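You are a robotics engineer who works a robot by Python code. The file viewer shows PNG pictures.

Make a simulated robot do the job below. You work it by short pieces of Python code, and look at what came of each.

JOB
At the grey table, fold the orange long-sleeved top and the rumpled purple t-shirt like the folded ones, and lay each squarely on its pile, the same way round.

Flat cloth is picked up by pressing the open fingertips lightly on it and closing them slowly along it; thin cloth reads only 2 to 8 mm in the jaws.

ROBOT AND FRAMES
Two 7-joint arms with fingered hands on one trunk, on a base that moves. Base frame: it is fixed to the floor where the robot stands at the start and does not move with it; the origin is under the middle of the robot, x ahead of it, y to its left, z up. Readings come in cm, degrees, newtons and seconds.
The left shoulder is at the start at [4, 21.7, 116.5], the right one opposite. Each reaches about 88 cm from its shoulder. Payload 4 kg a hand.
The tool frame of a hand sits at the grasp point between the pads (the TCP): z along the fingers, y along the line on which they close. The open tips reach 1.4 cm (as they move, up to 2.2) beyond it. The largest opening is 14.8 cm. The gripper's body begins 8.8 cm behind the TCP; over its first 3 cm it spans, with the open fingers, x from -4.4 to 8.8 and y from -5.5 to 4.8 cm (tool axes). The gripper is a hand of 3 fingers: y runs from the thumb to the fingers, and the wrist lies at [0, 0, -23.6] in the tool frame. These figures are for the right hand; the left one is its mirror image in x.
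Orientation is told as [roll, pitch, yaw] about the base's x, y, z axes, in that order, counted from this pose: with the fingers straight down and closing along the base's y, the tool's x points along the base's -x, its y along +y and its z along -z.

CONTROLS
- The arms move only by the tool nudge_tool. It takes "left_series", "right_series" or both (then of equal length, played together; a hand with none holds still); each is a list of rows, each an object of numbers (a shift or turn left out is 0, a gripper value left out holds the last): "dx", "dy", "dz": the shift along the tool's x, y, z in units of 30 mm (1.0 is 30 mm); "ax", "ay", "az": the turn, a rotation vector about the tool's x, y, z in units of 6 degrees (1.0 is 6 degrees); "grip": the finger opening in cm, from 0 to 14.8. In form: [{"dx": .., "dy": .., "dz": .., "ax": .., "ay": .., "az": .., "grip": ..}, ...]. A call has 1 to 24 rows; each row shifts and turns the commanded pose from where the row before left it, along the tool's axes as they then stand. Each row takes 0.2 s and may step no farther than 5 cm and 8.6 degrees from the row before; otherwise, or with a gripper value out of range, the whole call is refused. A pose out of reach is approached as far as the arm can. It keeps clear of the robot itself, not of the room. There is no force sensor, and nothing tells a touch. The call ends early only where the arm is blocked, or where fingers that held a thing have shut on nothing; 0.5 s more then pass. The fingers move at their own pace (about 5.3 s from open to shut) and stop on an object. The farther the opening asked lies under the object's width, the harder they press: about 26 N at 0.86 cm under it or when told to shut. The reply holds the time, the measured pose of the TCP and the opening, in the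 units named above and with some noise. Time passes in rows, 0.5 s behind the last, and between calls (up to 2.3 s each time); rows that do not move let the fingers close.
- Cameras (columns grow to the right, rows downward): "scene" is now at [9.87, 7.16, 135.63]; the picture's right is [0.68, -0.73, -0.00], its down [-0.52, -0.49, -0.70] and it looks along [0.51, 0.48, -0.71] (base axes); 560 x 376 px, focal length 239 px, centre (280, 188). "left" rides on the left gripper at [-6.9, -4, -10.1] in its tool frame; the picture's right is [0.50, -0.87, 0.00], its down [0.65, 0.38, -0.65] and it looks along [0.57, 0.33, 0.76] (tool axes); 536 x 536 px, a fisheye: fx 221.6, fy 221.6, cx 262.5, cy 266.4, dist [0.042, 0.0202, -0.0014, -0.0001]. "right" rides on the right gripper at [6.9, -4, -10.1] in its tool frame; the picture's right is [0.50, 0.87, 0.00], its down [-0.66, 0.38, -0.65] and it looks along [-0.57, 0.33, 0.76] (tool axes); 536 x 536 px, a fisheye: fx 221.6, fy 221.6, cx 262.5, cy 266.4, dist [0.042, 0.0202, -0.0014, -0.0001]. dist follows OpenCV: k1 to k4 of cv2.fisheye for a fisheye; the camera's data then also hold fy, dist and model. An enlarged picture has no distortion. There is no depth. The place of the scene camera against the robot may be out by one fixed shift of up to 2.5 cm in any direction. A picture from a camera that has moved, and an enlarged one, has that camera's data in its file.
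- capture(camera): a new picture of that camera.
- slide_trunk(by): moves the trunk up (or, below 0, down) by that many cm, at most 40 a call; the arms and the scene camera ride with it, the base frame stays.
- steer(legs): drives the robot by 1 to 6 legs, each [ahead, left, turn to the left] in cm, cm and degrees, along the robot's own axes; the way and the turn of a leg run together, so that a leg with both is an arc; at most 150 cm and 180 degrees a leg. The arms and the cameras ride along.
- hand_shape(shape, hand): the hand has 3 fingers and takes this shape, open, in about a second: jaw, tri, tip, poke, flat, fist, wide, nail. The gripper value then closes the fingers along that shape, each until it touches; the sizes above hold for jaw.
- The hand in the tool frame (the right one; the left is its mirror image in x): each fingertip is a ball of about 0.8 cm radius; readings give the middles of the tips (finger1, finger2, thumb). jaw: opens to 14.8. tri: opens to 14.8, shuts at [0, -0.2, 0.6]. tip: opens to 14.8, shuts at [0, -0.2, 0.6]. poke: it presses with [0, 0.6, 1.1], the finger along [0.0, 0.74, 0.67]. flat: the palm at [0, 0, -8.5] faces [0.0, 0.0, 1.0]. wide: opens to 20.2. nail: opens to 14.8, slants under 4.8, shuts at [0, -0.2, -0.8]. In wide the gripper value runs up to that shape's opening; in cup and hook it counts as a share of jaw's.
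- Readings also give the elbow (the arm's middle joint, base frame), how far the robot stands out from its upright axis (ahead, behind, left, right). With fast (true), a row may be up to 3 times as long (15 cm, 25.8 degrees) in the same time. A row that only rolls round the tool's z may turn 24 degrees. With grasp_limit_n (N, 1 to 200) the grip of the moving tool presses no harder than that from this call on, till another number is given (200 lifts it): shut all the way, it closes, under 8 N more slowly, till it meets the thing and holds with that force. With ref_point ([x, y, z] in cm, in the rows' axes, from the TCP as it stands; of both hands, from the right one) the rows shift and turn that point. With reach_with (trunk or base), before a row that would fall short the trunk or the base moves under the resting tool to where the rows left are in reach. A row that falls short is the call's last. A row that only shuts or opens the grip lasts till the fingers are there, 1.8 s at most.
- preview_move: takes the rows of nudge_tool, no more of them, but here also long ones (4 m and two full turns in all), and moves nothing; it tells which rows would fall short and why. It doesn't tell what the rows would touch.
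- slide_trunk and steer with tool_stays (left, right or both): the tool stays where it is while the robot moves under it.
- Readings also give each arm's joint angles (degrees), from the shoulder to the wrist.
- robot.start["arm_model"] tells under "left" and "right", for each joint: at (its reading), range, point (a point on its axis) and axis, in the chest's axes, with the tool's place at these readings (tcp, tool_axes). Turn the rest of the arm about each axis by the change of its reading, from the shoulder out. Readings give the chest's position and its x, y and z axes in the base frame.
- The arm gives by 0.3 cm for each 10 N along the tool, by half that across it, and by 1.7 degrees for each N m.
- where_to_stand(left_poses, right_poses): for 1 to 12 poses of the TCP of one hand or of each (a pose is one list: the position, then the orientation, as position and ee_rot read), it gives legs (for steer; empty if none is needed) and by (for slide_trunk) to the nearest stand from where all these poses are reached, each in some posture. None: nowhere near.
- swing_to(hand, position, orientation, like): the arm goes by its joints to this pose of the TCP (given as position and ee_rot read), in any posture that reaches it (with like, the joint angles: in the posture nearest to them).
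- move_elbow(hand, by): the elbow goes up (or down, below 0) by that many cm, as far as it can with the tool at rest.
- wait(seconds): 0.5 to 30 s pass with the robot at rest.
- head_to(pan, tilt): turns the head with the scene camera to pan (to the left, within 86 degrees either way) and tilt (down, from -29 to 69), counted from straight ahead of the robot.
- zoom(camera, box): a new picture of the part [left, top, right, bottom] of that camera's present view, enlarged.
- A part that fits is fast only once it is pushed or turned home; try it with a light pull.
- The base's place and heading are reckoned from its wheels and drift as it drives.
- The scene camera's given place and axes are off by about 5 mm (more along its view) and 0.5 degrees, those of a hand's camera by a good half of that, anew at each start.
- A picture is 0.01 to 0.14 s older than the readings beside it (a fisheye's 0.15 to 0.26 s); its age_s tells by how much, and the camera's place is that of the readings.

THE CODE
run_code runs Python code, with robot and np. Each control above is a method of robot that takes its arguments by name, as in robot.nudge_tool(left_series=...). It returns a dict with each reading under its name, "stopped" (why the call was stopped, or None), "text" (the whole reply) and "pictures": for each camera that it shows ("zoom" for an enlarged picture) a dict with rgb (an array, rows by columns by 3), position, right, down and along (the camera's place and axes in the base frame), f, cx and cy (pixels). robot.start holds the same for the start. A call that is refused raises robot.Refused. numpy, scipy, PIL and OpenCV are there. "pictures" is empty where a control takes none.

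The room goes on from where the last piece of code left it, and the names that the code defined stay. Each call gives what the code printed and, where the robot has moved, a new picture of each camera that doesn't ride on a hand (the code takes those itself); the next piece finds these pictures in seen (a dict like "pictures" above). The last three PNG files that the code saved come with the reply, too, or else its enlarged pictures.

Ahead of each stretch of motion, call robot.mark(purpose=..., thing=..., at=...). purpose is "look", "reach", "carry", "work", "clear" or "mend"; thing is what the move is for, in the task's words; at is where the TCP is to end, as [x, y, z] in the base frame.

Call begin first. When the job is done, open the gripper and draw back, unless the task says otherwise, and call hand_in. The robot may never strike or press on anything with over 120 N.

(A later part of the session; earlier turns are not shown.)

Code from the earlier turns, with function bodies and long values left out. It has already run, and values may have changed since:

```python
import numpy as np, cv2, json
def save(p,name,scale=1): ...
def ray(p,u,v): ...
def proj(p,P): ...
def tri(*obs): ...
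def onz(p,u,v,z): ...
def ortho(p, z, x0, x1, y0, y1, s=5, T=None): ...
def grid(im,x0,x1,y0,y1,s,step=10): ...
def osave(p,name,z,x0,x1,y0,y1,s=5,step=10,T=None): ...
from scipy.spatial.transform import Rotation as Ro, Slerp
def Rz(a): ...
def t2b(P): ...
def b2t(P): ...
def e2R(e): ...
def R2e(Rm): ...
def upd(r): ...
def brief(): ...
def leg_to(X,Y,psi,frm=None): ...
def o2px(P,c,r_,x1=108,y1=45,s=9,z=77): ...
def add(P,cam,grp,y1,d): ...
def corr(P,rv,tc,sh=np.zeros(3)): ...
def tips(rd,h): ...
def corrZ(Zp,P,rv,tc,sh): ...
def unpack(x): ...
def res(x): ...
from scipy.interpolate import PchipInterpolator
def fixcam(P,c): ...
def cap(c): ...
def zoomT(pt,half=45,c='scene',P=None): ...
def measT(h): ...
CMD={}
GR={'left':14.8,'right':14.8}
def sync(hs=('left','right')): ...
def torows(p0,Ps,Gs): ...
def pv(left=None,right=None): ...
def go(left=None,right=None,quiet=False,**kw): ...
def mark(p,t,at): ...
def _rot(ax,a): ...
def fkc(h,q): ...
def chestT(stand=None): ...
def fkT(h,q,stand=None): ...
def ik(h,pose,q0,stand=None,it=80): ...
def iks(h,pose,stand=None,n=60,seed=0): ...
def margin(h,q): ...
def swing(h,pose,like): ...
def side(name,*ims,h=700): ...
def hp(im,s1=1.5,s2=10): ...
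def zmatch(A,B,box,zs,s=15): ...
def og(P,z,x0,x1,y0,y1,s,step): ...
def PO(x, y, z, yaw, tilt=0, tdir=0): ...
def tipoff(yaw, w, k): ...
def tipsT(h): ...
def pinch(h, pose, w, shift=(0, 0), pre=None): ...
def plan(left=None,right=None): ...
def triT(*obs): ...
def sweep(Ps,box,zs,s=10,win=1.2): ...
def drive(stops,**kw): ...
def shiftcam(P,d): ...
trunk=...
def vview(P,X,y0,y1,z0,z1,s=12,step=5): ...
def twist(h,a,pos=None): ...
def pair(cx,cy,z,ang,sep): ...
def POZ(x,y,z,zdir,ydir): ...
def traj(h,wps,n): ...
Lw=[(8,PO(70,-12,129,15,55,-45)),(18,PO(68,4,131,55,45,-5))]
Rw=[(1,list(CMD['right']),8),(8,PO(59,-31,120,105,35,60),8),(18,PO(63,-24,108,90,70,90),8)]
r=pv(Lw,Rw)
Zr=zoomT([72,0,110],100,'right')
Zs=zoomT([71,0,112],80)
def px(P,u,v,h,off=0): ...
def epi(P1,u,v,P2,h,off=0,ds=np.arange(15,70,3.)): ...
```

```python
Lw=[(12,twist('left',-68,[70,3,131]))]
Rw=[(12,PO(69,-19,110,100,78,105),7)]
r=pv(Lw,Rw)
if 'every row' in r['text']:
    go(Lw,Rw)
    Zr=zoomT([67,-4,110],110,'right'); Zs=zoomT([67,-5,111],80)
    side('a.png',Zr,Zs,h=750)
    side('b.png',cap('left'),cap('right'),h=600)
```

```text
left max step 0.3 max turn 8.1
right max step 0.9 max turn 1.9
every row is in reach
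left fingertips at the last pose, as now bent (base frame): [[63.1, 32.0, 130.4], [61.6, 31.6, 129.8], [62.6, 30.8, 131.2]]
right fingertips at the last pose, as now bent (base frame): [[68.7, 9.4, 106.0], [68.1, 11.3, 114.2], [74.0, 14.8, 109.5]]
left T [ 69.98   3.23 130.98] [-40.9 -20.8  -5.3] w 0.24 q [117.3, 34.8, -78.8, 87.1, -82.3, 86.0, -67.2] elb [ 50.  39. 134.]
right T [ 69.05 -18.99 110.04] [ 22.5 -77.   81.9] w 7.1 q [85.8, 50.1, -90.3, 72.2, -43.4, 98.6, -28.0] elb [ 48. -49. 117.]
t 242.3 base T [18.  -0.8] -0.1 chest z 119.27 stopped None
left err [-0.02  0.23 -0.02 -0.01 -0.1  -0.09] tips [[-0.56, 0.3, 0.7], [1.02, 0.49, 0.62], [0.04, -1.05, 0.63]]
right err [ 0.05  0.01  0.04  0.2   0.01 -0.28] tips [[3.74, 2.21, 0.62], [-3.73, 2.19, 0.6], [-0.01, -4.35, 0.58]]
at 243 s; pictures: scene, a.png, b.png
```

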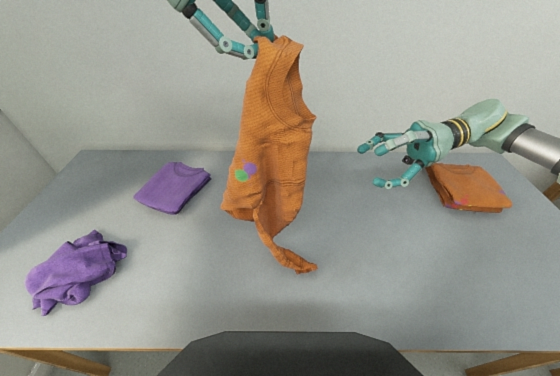

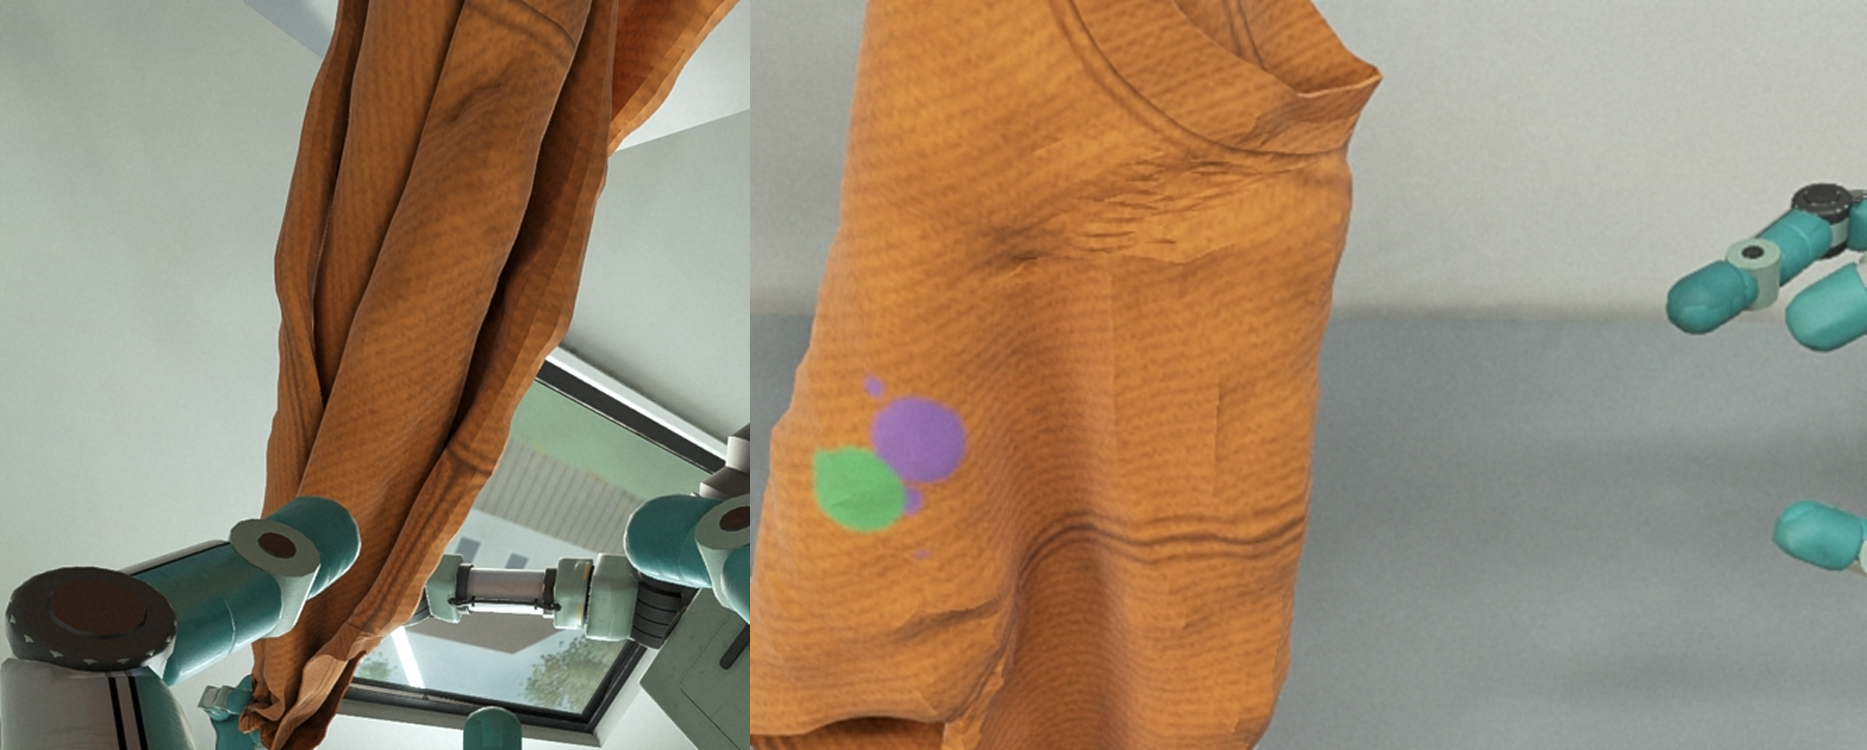

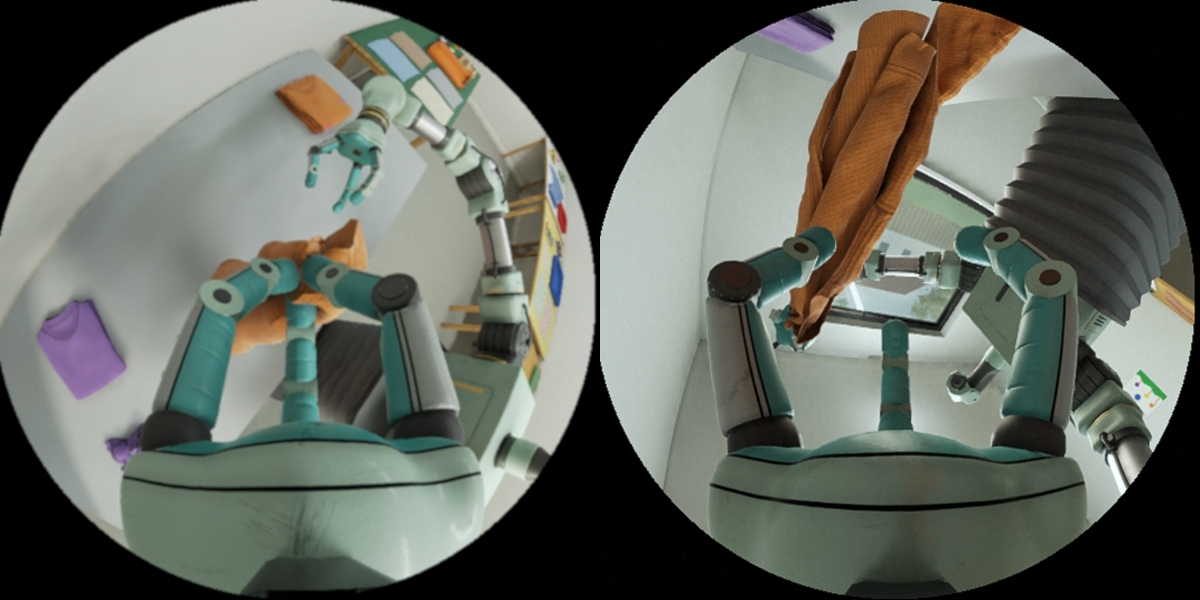

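```python
sp,e=triT(px(Zr,458,455,750),px(Zs,1303,522,750,750)); print(sp,e)
print(triT(px(Zr,355,635,750),px(Zs,1347,150,750,750)))
print(triT(px(Zr,322,655,750),px(Zs,1381,75,750,750)))
print(triT(px(Zr,492,470,750),px(Zs,1200,545,750,750)))
Zr0=Zr; R5=cap('right')
Rw=[(7,PO(sp[0]+0.6,sp[1]-5,sp[2]+0.8,92,80,97),4.6)]
r=pv(None,Rw)
if 'every row' in r['text'] and e[0]<.6:
    go(None,Rw)
    Zr=zoomT(sp,110,'right'); Zs=zoomT(sp,60)
    side('a.png',Zr,Zs,h=750)
```

```text
[ 65.2  -4.8 108.2] [0.7, 0.7]
(array([ 67.4,  -5.4, 118.3]), [0.38, 0.38])
(array([ 68.9,  -6.3, 119.4]), [0.28, 0.28])
(array([ 62.5,  -1.8, 109.1]), [0.09, 0.09])
right max step 2.1 max turn 1.8
every row is in reach
right fingertips at the last pose, as now bent (base frame): [[61.8, 17.1, 105.3], [61.7, 18.6, 112.7], [67.3, 21.1, 108.5]]
at 243 s; pictures: scene
```

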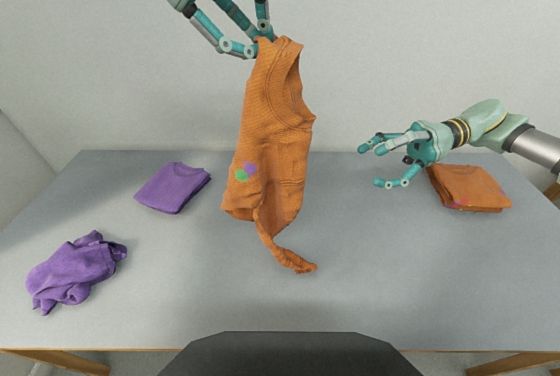

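```python
Rw=[(8,PO(67.3,-9.8,109.3,108,80,112),4.8)]
r=pv(None,Rw)
if 'every row' in r['text']:
    go(None,Rw)
    Zr=zoomT(sp,110,'right'); Zs=zoomT(sp,60)
    side('a.png',Zr,Zs,h=750)
    print(tipsT('right'))
```

```text
right max step 1.7 max turn 1.4
every row is in reach
right fingertips at the last pose, as now bent (base frame): [[63.7, 17.2, 105.6], [63.1, 18.5, 113.0], [67.9, 22.5, 108.9]]
left T [ 69.97   3.27 130.98] [-40.9 -20.7  -5.2] w 0.24 q [117.5, 34.7, -78.8, 86.9, -82.3, 86.2, -67.2] elb [ 50.  39. 134.]
right T [ 67.39  -9.67 109.31] [ 22.5 -78.9  89. ] w 4.73 q [84.3, 41.5, -90.0, 76.8, -39.6, 90.5, -25.0] elb [ 51. -45. 116.]
t 245.3 base T [18.  -0.8] -0.1 chest z 119.18 stopped None
right err [ 0.09  0.13  0.01  0.92  0.34 -1.07] tips [[2.73, 1.58, 0.64], [-2.63, 1.58, 0.56], [-0.07, -3.19, 0.62]]
[[ 65.7 -10.2 106.6]
 [ 65.7  -9.2 111.9]
 [ 70.1  -7.9 109. ]]
at 245 s; pictures: scene, a.png
```

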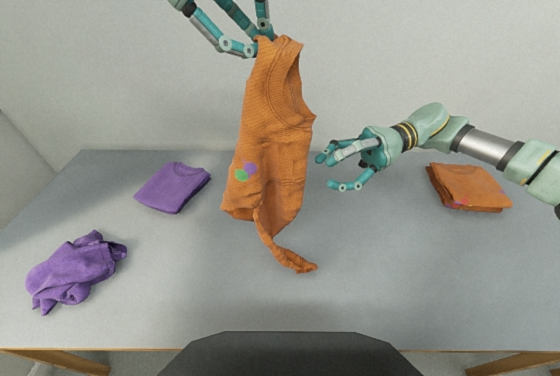

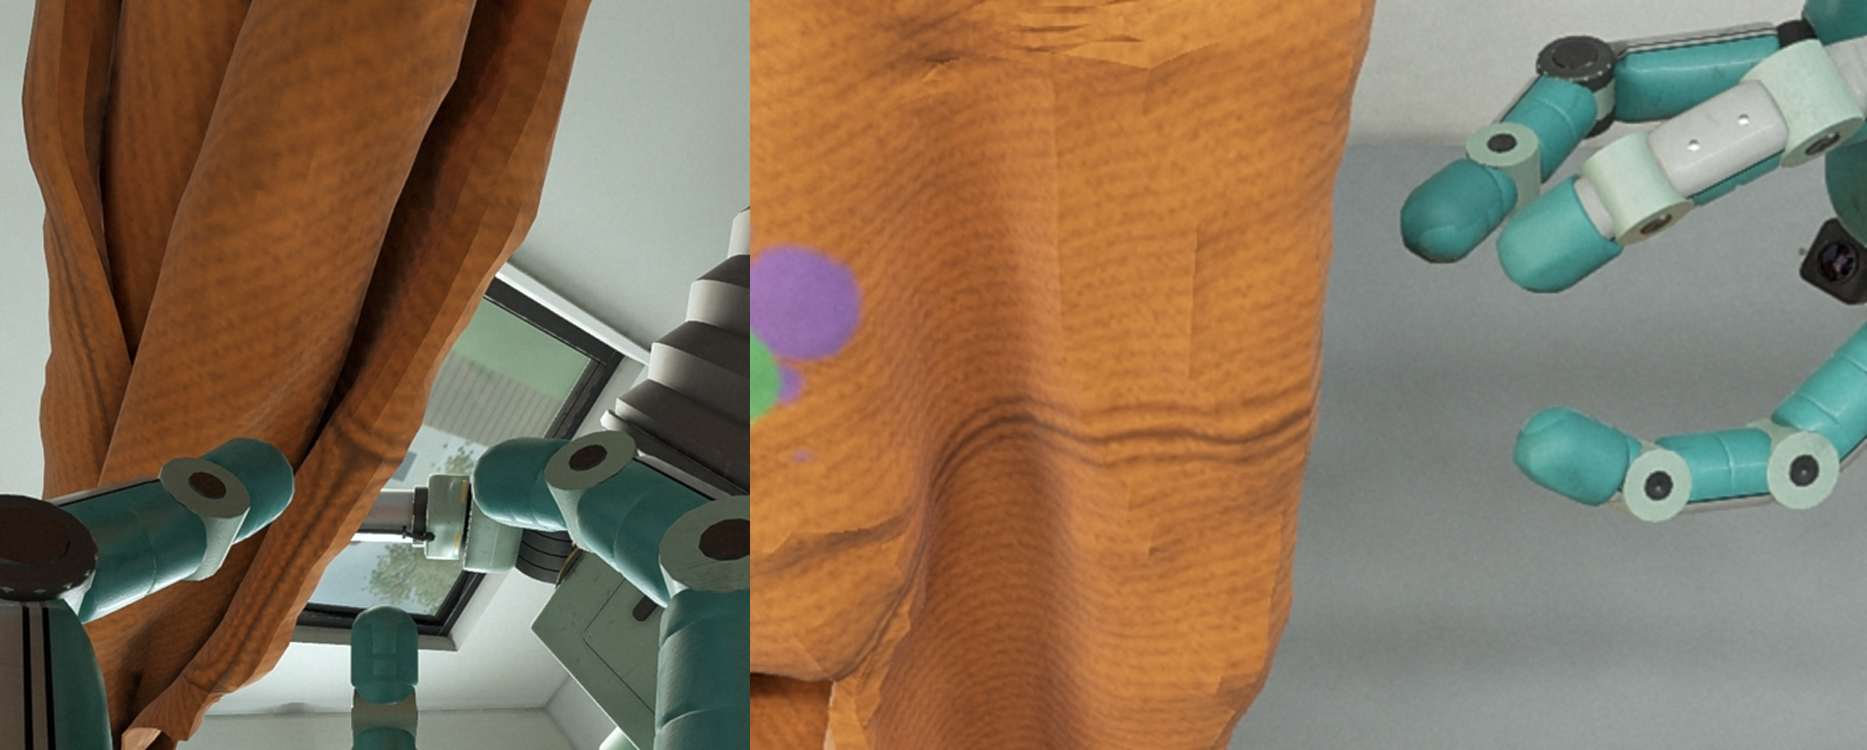

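```python
print(triT(px(Zr0,458,455,750),px(Zr,352,432,750)))
print(triT(px(Zr0,458,455,750),px(Zr,352,432,750),px(Zs,1310,425,750,750)))
print(triT(px(Zr,385,455,750),px(Zs,1250,452,750,750)))
print(triT(px(Zr0,355,635,750),px(Zr,205,688,750)))
def sweepcam(P0,Ps,ds,win=15):
    H,W=np.asarray(P0['rgb']).shape[:2]; u,v=np.meshgrid(np.arange(W),np.arange(H))
    D=((u-P0['cx'])/P0['f'])[...,None]*P0['right']+((v-P0['cy'])/P0['f'])[...,None]*P0['down']+P0['along']
    g0=hp(np.asarray(P0['rgb']).astype(np.uint8),1.5,12); f=lambda a:cv2.GaussianBlur(a,(0,0),win); sc=[]
    for d in ds:
        t=0
        for P in Ps:
            uu,vv=proj(P,P0['position']+D*d); g=hp(cv2.remap(np.asarray(P['rgb']).astype(np.uint8),uu.astype(np.float32),vv.astype(np.float32),cv2.INTER_LINEAR),1.5,12)
            t=t+f(g0*g)/np.sqrt(f(g0**2)*f(g**2)+1e-3)
        sc.append(t/len(Ps))
    sc=np.array(sc); dd=np.array(ds)[sc.argmax(0)]
    return b2t(P0['position']+D*dd[...,None]),sc.max(0)
W_,Q=sweepcam(Zr,[Zr0],np.arange(12,32,.25),10)
for v in (200,280,360,400):
    print(v,[(u,W_[int(v*536/750),int(u*536/750)].round(1).tolist(),round(float(Q[int(v*536/750),int(u*536/750)]),1)) for u in range(140,480,40) if Q[int(v*536/750),int(u*536/750)]>.55])
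```

```text
(array([ 65. ,  -2.9, 108.9]), [0.03, 0.03])
(array([ 65.4,  -4.6, 108.2]), [0.56, 0.58, 1.08])
(array([ 63.2,  -3.3, 108.9]), [0.58, 0.58])
(array([ 67. ,  -4. , 119.5]), [0.09, 0.09])
200 [(140, [71.7, 1.8, 105.7], 0.8), (180, [70.9, 0.4, 105.2], 1.0), (220, [70.3, -1.3, 104.6], 0.8), (260, [69.7, -2.3, 104.2], 0.9), (300, [68.8, -2.4, 103.8], 0.8), (340, [67.9, -2.5, 103.4], 0.7), (380, [66.0, -0.8, 102.8], 0.9), (420, [65.2, -1.5, 102.3], 0.9), (460, [65.2, -3.5, 102.0], 0.7)]
280 [(140, [71.4, 0.6, 107.6], 0.9), (180, [70.6, -0.4, 107.0], 0.9), (220, [70.0, -2.3, 106.3], 0.8), (260, [69.1, -2.4, 105.9], 0.9), (300, [68.0, -2.3, 105.5], 0.7), (340, [66.5, -1.2, 105.1], 0.9), (380, [65.5, -1.7, 104.6], 1.0), (420, [64.8, -2.7, 104.1], 0.8)]
360 [(140, [70.9, 0.3, 109.7], 1.0), (180, [70.3, -1.8, 108.7], 0.8), (220, [69.5, -2.5, 108.2], 0.9), (260, [68.4, -2.4, 107.8], 0.7), (300, [67.3, -2.4, 107.5], 0.8), (340, [65.5, -1.2, 107.3], 1.0), (380, [64.6, -2.0, 106.7], 0.9), (420, [64.3, -3.6, 106.0], 0.6), (460, [62.8, -3.5, 105.6], 0.8)]
400 [(140, [70.7, 0.4, 110.9], 0.9), (180, [70.2, -2.2, 109.7], 0.8), (220, [69.2, -2.7, 109.2], 0.8), (260, [68.1, -2.6, 108.9], 0.7), (300, [66.4, -1.5, 108.8], 0.9), (340, [65.4, -2.0, 108.3], 1.0), (380, [64.9, -3.4, 107.5], 0.7), (420, [63.5, -3.5, 107.1], 0.8), (460, [62.4, -3.8, 106.6], 0.6)]
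at 245 s; pictures: none, as the robot has not moved
```

```python
P_=PO(63.5,-1.3,108.8,98,82,102)
Rw=[(4,PO(64.6,-6.8,109.1,100,82,104),5.4),(9,P_,5.4)]
r=pv(None,Rw)
if 'every row' in r['text']:
    go(None,Rw,quiet=True); A=zoomT(P_[:3],110,'right'); B=zoomT(P_[:3],60)
    side('a.png',A,B,h=600)
```

```text
right max step 1.5 max turn 2.8
every row is in reach
right fingertips at the last pose, as now bent (base frame): [[56.8, 24.3, 106.1], [56.6, 25.2, 111.5], [60.6, 27.6, 108.5]]
at 249 s; pictures: scene, a.png
```

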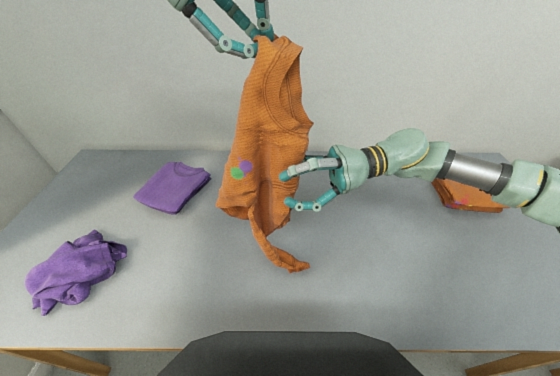

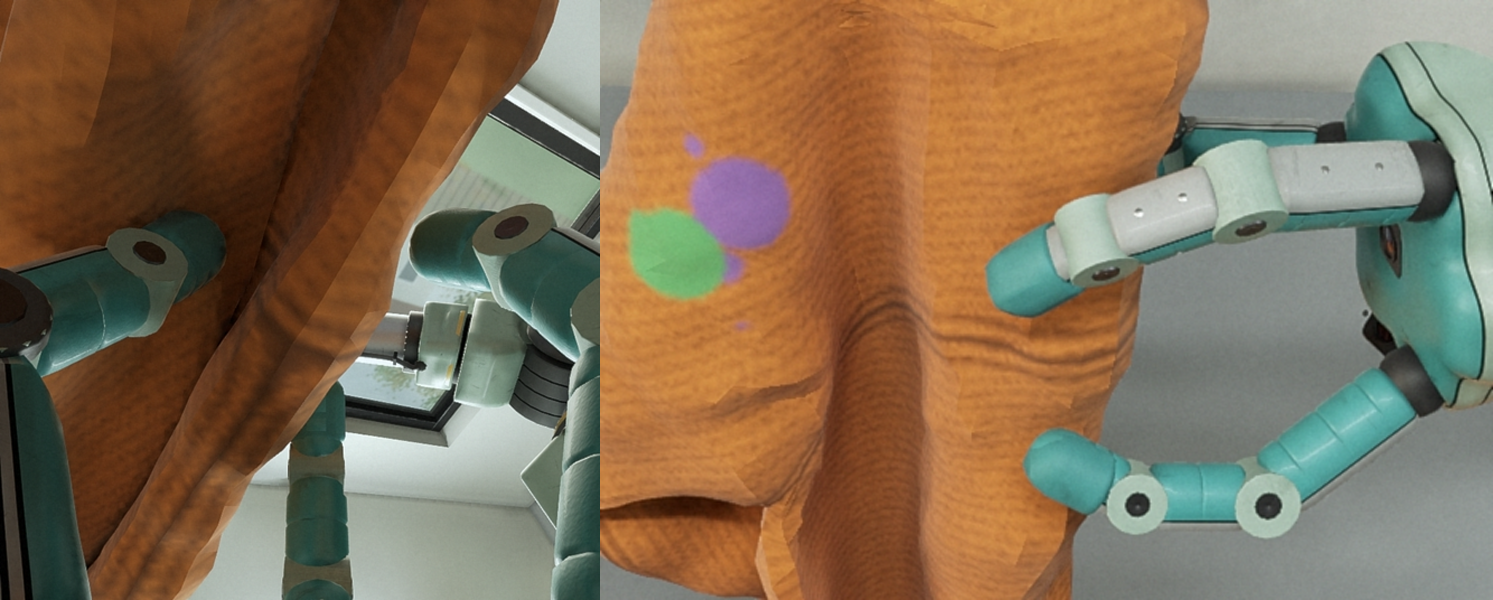

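```python
P2=PO(63.2,-0.6,108.8,98,82,102)
go(None,[(1,P_,0),(8,P2,0),(13,P2,0)]); GR['right']=0
side('a.png',zoomT(P2[:3],110,'right'),zoomT(P2[:3],60),h=600)
```

```text
left T [ 69.97   3.28 130.97] [-40.9 -20.7  -5.3] w 0.24 q [117.4, 34.7, -78.8, 86.9, -82.3, 86.2, -67.2] elb [ 50.  39. 134.]
right T [ 63.28  -0.57 108.85] [ 27.2 -80.9  74.5] w 0.0 q [79.9, 42.7, -87.6, 100.7, -30.2, 51.4, -5.5] elb [ 50. -45. 114.]
t 254.4 base T [18.  -0.8] -0.1 chest z 119.18 stopped None
right err [ 0.08  0.03  0.05  0.8   0.16 -0.82] tips [[0.49, 0.34, 0.7], [-0.53, 0.5, 0.8], [-0.01, -0.97, 0.65]]
at 254 s; pictures: scene, a.png
```

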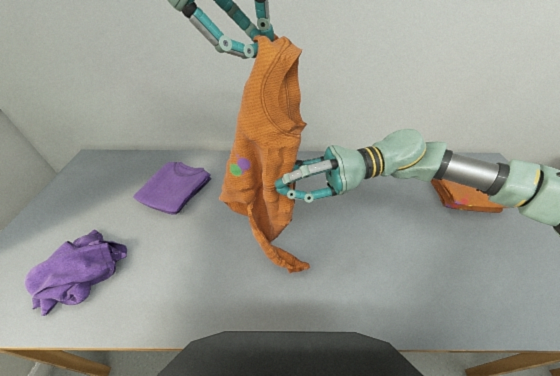

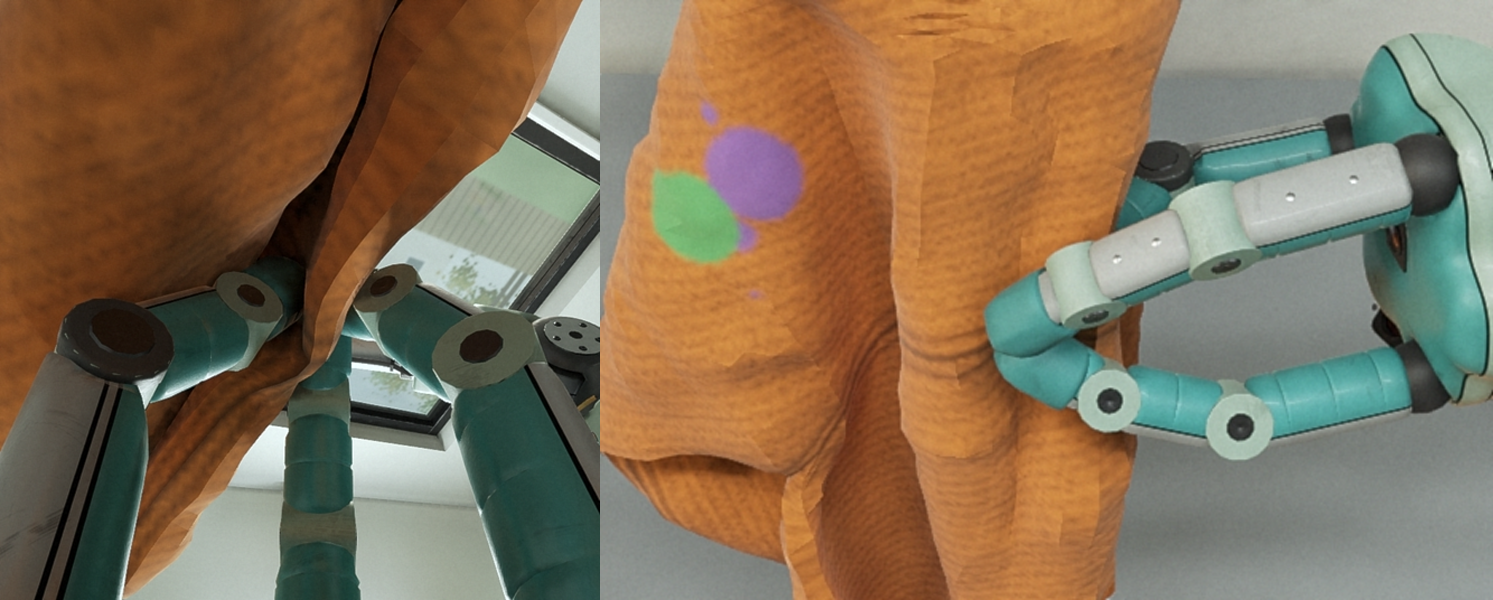

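```python
Rw=[(6,PO(64,-7,118,95,70,97)),(13,PO(66,-11,131,90,45,85))]
Lw=[(13,PO(68,8,130,20,45,-45))]
r=pv(Lw,Rw)
if 'every row' in r['text']:
    mark('mend','orange top, spread by the shoulders',[66,-11,131])
    go(Lw,Rw)
    side('a.png',cap('left'),cap('right'),h=600)
    side('c.png',zoomT([67,0,108],200),h=800)
```

```text
left max step 0.6 max turn 3.7
right max step 2.6 max turn 5.2
every row is in reach
left fingertips at the last pose, as now bent (base frame): [[59.0, 36.0, 129.3], [58.0, 34.9, 128.9], [59.3, 34.8, 130.2]]
right fingertips at the last pose, as now bent (base frame): [[64.3, 17.4, 130.2], [63.8, 18.1, 130.8], [65.4, 18.3, 130.6]]
left T [ 67.93   8.14 129.93] [-42.2 -17.4  26.7] w 0.24 q [125.5, 43.6, -84.6, 107.8, -97.8, 80.8, -21.0] elb [ 45.  44. 136.]
right T [ 66.09 -10.94 131.04] [ -4.7 -44.7  92. ] w 0.0 q [132.4, 41.3, -103.6, 87.0, -55.6, 84.2, 21.2] elb [ 44. -45. 139.]
t 258.3 base T [18.  -0.8] -0.1 chest z 119.29 stopped None
left err [-0.07  0.14 -0.07 -0.01 -0.01 -0.05] tips [[-0.56, 0.3, 0.7], [1.02, 0.49, 0.62], [0.04, -1.05, 0.63]]
right err [ 0.09  0.06  0.04  0.28  0.08 -0.05] tips [[0.49, 0.34, 0.7], [-0.53, 0.5, 0.8], [-0.01, -0.97, 0.65]]
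at 259 s; pictures: scene, a.png, c.png
```

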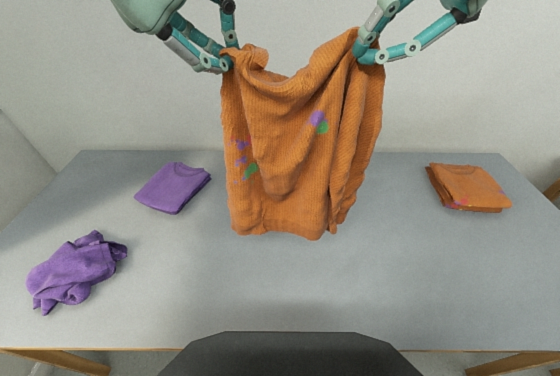

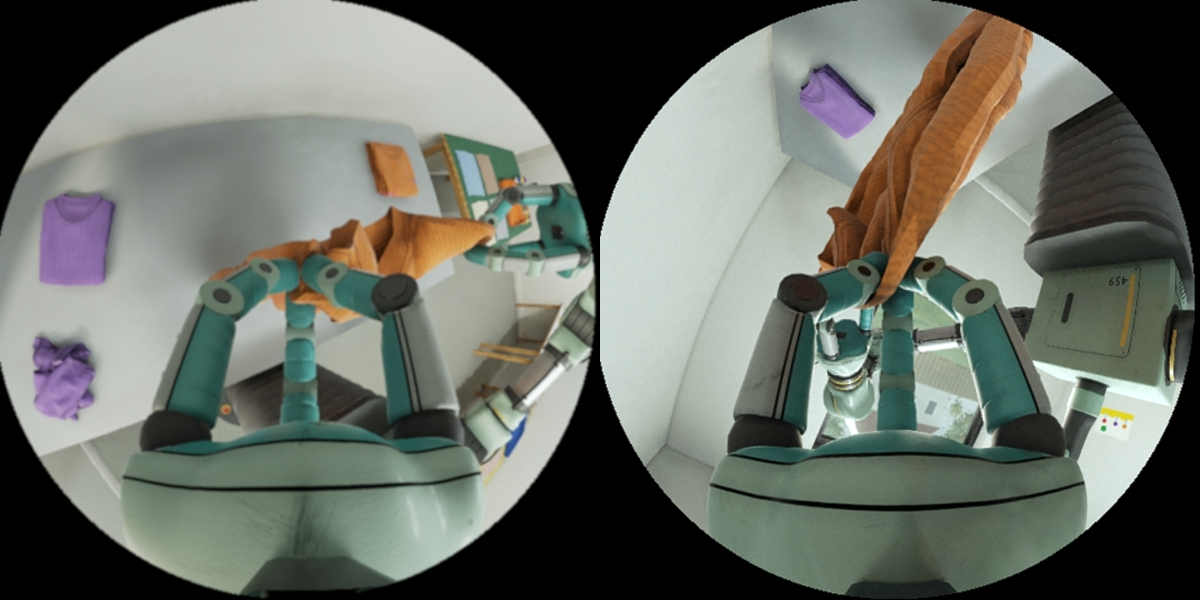

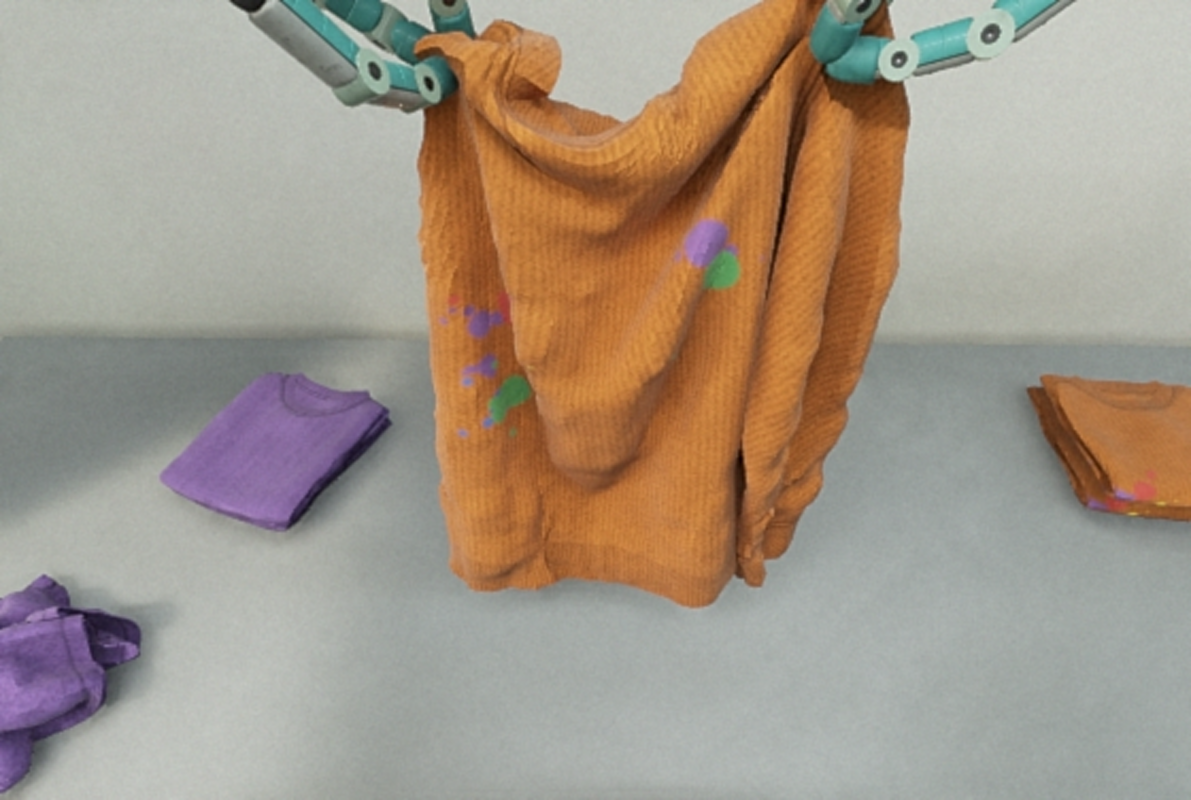

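```python
import inspect
print(brief() if 'brief' in globals() else None)
print(CMD, GR)
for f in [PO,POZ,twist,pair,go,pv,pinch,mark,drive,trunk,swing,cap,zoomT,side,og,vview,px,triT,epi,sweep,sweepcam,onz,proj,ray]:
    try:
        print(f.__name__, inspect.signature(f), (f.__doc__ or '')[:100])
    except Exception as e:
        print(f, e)
Ps=cap('scene'); Pl=cap('left'); Pr=cap('right')
side('a.png',Ps['rgb'],h=752)
side('b.png',Pl['rgb'],Pr['rgb'],h=700)
```

```text
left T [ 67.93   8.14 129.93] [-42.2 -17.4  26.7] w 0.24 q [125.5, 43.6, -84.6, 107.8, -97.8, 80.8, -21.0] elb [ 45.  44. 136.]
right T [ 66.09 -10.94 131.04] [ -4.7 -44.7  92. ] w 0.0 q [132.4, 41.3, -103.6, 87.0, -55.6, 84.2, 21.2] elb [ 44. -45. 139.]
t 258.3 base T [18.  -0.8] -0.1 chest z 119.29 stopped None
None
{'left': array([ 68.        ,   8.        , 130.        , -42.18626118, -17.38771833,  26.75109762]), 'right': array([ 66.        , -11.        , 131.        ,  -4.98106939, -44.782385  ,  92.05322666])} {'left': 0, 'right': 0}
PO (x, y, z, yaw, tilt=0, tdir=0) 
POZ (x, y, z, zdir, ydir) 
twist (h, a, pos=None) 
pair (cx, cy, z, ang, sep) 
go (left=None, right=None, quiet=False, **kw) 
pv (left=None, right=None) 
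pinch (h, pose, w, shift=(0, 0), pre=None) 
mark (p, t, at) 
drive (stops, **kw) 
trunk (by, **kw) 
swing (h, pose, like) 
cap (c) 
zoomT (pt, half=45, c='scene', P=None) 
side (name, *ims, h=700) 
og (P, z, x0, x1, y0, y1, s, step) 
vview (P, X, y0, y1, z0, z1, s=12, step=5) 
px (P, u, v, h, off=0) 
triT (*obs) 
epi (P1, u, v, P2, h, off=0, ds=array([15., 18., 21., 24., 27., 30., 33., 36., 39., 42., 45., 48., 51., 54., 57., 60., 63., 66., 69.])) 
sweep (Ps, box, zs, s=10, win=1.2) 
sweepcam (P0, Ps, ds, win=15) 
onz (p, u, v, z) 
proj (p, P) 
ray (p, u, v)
at 259 s; pictures: a.png, b.png
```

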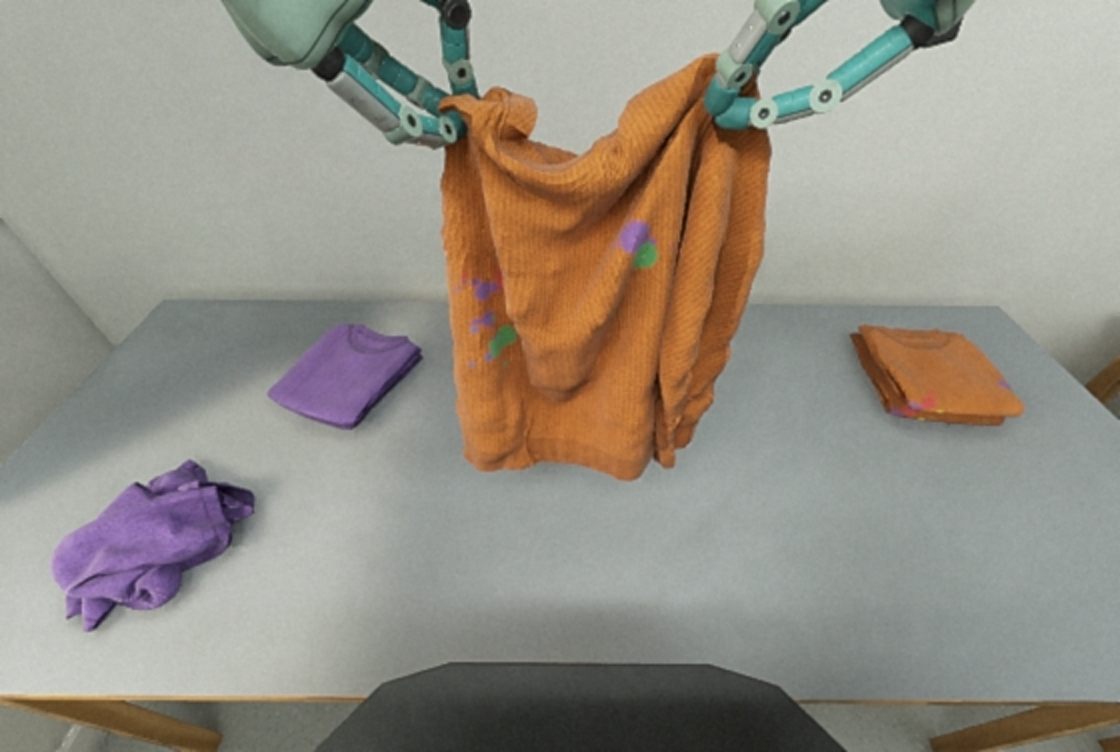

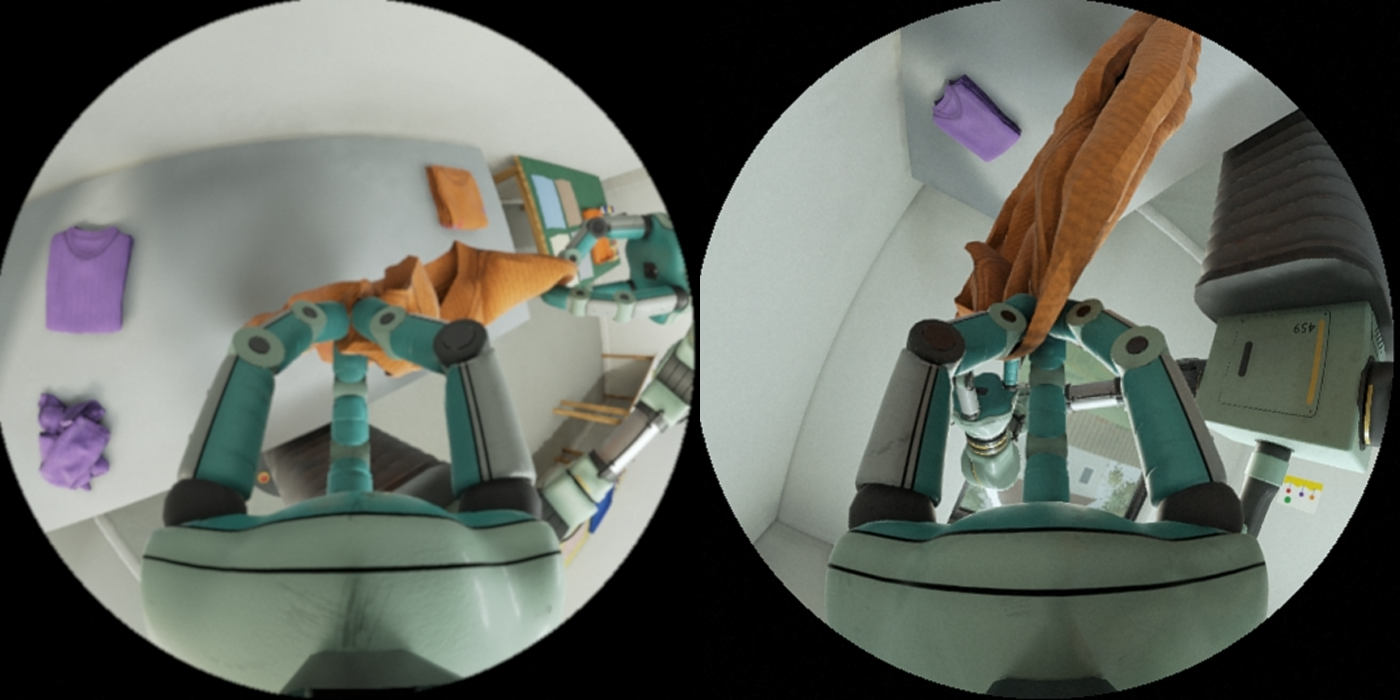

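```python
L=[(4,PO(67,5,121,45,55,-55)),(9,PO(66,0,113,70,70,-65))]
r=pv(left=L); print(r['text'][:600])
```

```text
left max step 2.1 max turn 7.7
every row is in reach
left fingertips at the last pose, as now bent (base frame): [[60.3, 27.2, 112.1], [59.8, 26.1, 113.1], [61.0, 27.5, 113.4]]
every row is in reach
left fingertips at the last pose, as now bent (base frame): [[60.3, 27.2, 112.1], [59.8, 26.1, 113.1], [61.0, 27.5, 113.4]]
at 259 s; pictures: scene
```

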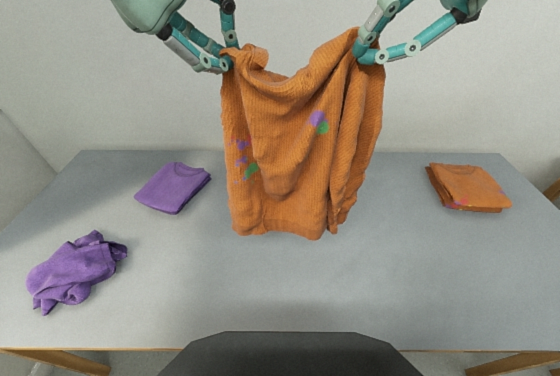

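```python
mark('reach','orange top, free shoulder point',[62,8,110])
L=[(4,PO(67,5,124,45,55,-55)),(9,PO(66,-1,117.5,70,70,-65)),(10,PO(66,-1,117.5,70,70,-65),5.4),(17,PO(66,-1,117.5,70,70,-65),5.4),(24,PO(62,8,113,85,75,-65),5.4)]
Rr=[(9,PO(66,-11,136,90,45,85)),(24,PO(66,-11,136,90,45,85))]
r=pv(L,Rr)
if 'every row' in r['text']:
    go(L,Rr)
    Ps=cap('scene'); Pl=cap('left'); Pr=cap('right')
    side('a.png',Ps['rgb'],h=752)
    side('b.png',Pl['rgb'],Pr['rgb'],h=700)
```

```text
left max step 2.0 max turn 7.7
right max step 0.6 max turn 0.0
every row is in reach
left fingertips at the last pose, as now bent (base frame): [[53.3, 32.7, 112.1], [52.9, 31.8, 113.5], [54.1, 33.3, 113.3]]
right fingertips at the last pose, as now bent (base frame): [[64.3, 17.5, 135.2], [63.8, 18.1, 135.8], [65.4, 18.3, 135.6]]
left T [ 61.87   8.1  112.98] [-61.8  56.8  49. ] w 5.51 q [74.2, 66.9, -70.5, 135.7, -104.3, 26.5, 60.1] elb [ 39.  53. 116.]
right T [ 66.08 -10.86 136.01] [ -4.7 -44.6  91.9] w 0.0 q [135.6, 37.4, -102.7, 77.5, -56.3, 93.2, 17.6] elb [ 44. -43. 141.]
t 266.6 base T [18.  -0.8] -0.1 chest z 119.13 stopped None
left err [-0.13  0.1  -0.02  0.01  0.03 -0.15] tips [[-3.0, 1.76, 0.51], [3.16, 1.75, 0.6], [0.04, -3.5, 0.54]]
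right err [ 0.08  0.14  0.01  0.28  0.18 -0.15] tips [[0.49, 0.34, 0.7], [-0.53, 0.5, 0.8], [-0.01, -0.97, 0.65]]
at 267 s; pictures: scene, a.png, b.png
```

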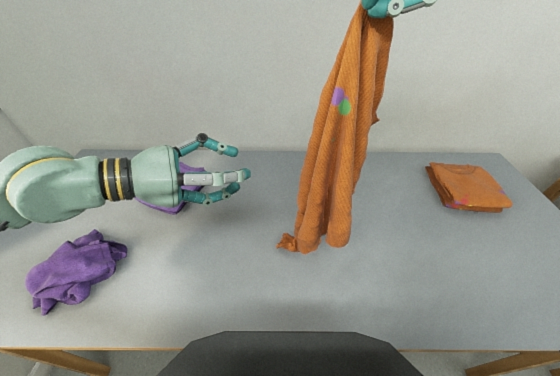

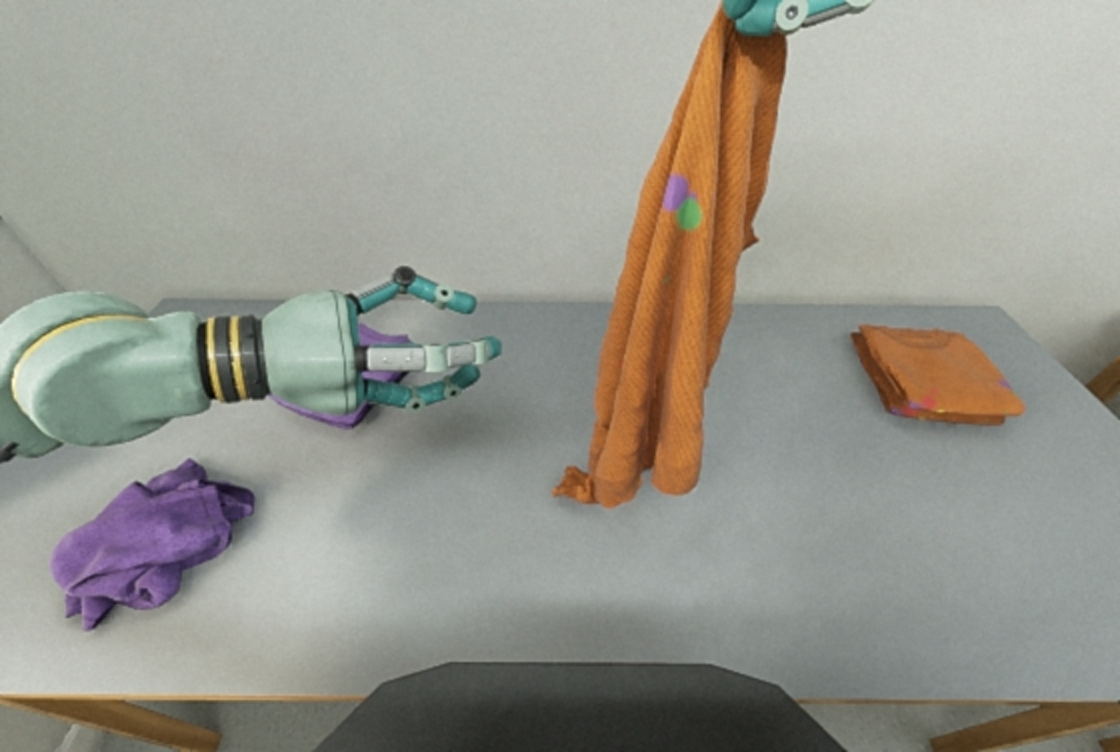

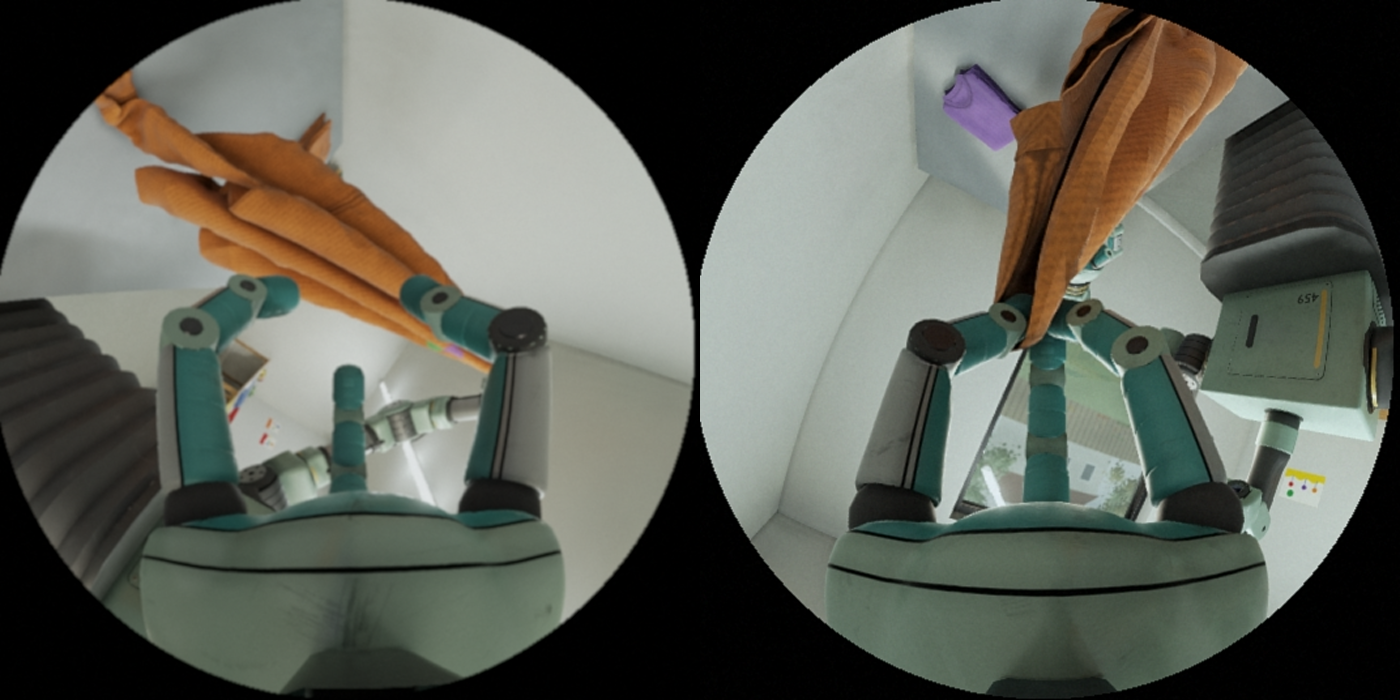

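```python
Z1=zoomT([68,-10,108],110,'left'); Z2=zoomT([68,-10,110],110,'right'); Z3=zoomT([66,-10,108],120,'scene')
side('a.png',Z1['rgb'],Z2['rgb'],h=800)
side('b.png',Z3['rgb'],h=800)
print(Z1['rgb'].shape,Z3['rgb'].shape)
for a in [40,60,80,100]:
    for tilt,td in [(45,85+a),(45,85),(30,85),(45,60)]:
        P=PO(66,-11,134,90+a,tilt,td)
        r=robot.preview_move(right_series=torows(CMD['right'],np.array([P]),[None]))
        print(a,tilt,td,r['text'][:100].replace('\n',' '))
```

```text
(536, 536, 3) (376, 560, 3)
40 45 125 every row is in reach right fingertips at the last pose, as now bent (base frame): [[64.4, 17.2, 133
40 45 85 every row is in reach right fingertips at the last pose, as now bent (base frame): [[64.7, 17.5, 133
40 30 85 every row is in reach right fingertips at the last pose, as now bent (base frame): [[64.8, 17.3, 133
40 45 60 every row is in reach right fingertips at the last pose, as now bent (base frame): [[65.0, 17.6, 133
60 45 145 right hand would fall short: row 1 (row 1: joint 6 at its end (1 is at the shoulder); short by 0.5 c
60 45 85 every row is in reach right fingertips at the last pose, as now bent (base frame): [[64.9, 17.7, 133
60 30 85 every row is in reach right fingertips at the last pose, as now bent (base frame): [[65.0, 17.4, 133
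60 45 60 every row is in reach right fingertips at the last pose, as now bent (base frame): [[65.2, 17.6, 133
80 45 165 right hand would fall short: row 1 (row 1: joint 6 at its end (1 is at the shoulder); short by 0.9 c
80 45 85 every row is in reach right fingertips at the last pose, as now bent (base frame): [[65.0, 17.8, 133
80 30 85 every row is in reach right fingertips at the last pose, as now bent (base frame): [[65.1, 17.6, 133
80 45 60 every row is in reach right fingertips at the last pose, as now bent (base frame): [[65.3, 17.8, 133
100 45 185 right hand would fall short: row 1 (row 1: joint 6 at its end (1 is at the shoulder); short by 1.1 c
100 45 85 every row is in reach right fingertips at the last pose, as now bent (base frame): [[65.1, 18.0, 133
100 30 85 every row is in reach right fingertips at the last pose, as now bent (base frame): [[65.2, 17.8, 133
100 45 60 every row is in reach right fingertips at the last pose, as now bent (base frame): [[65.3, 17.9, 133
at 267 s; pictures: scene, a.png, b.png
```

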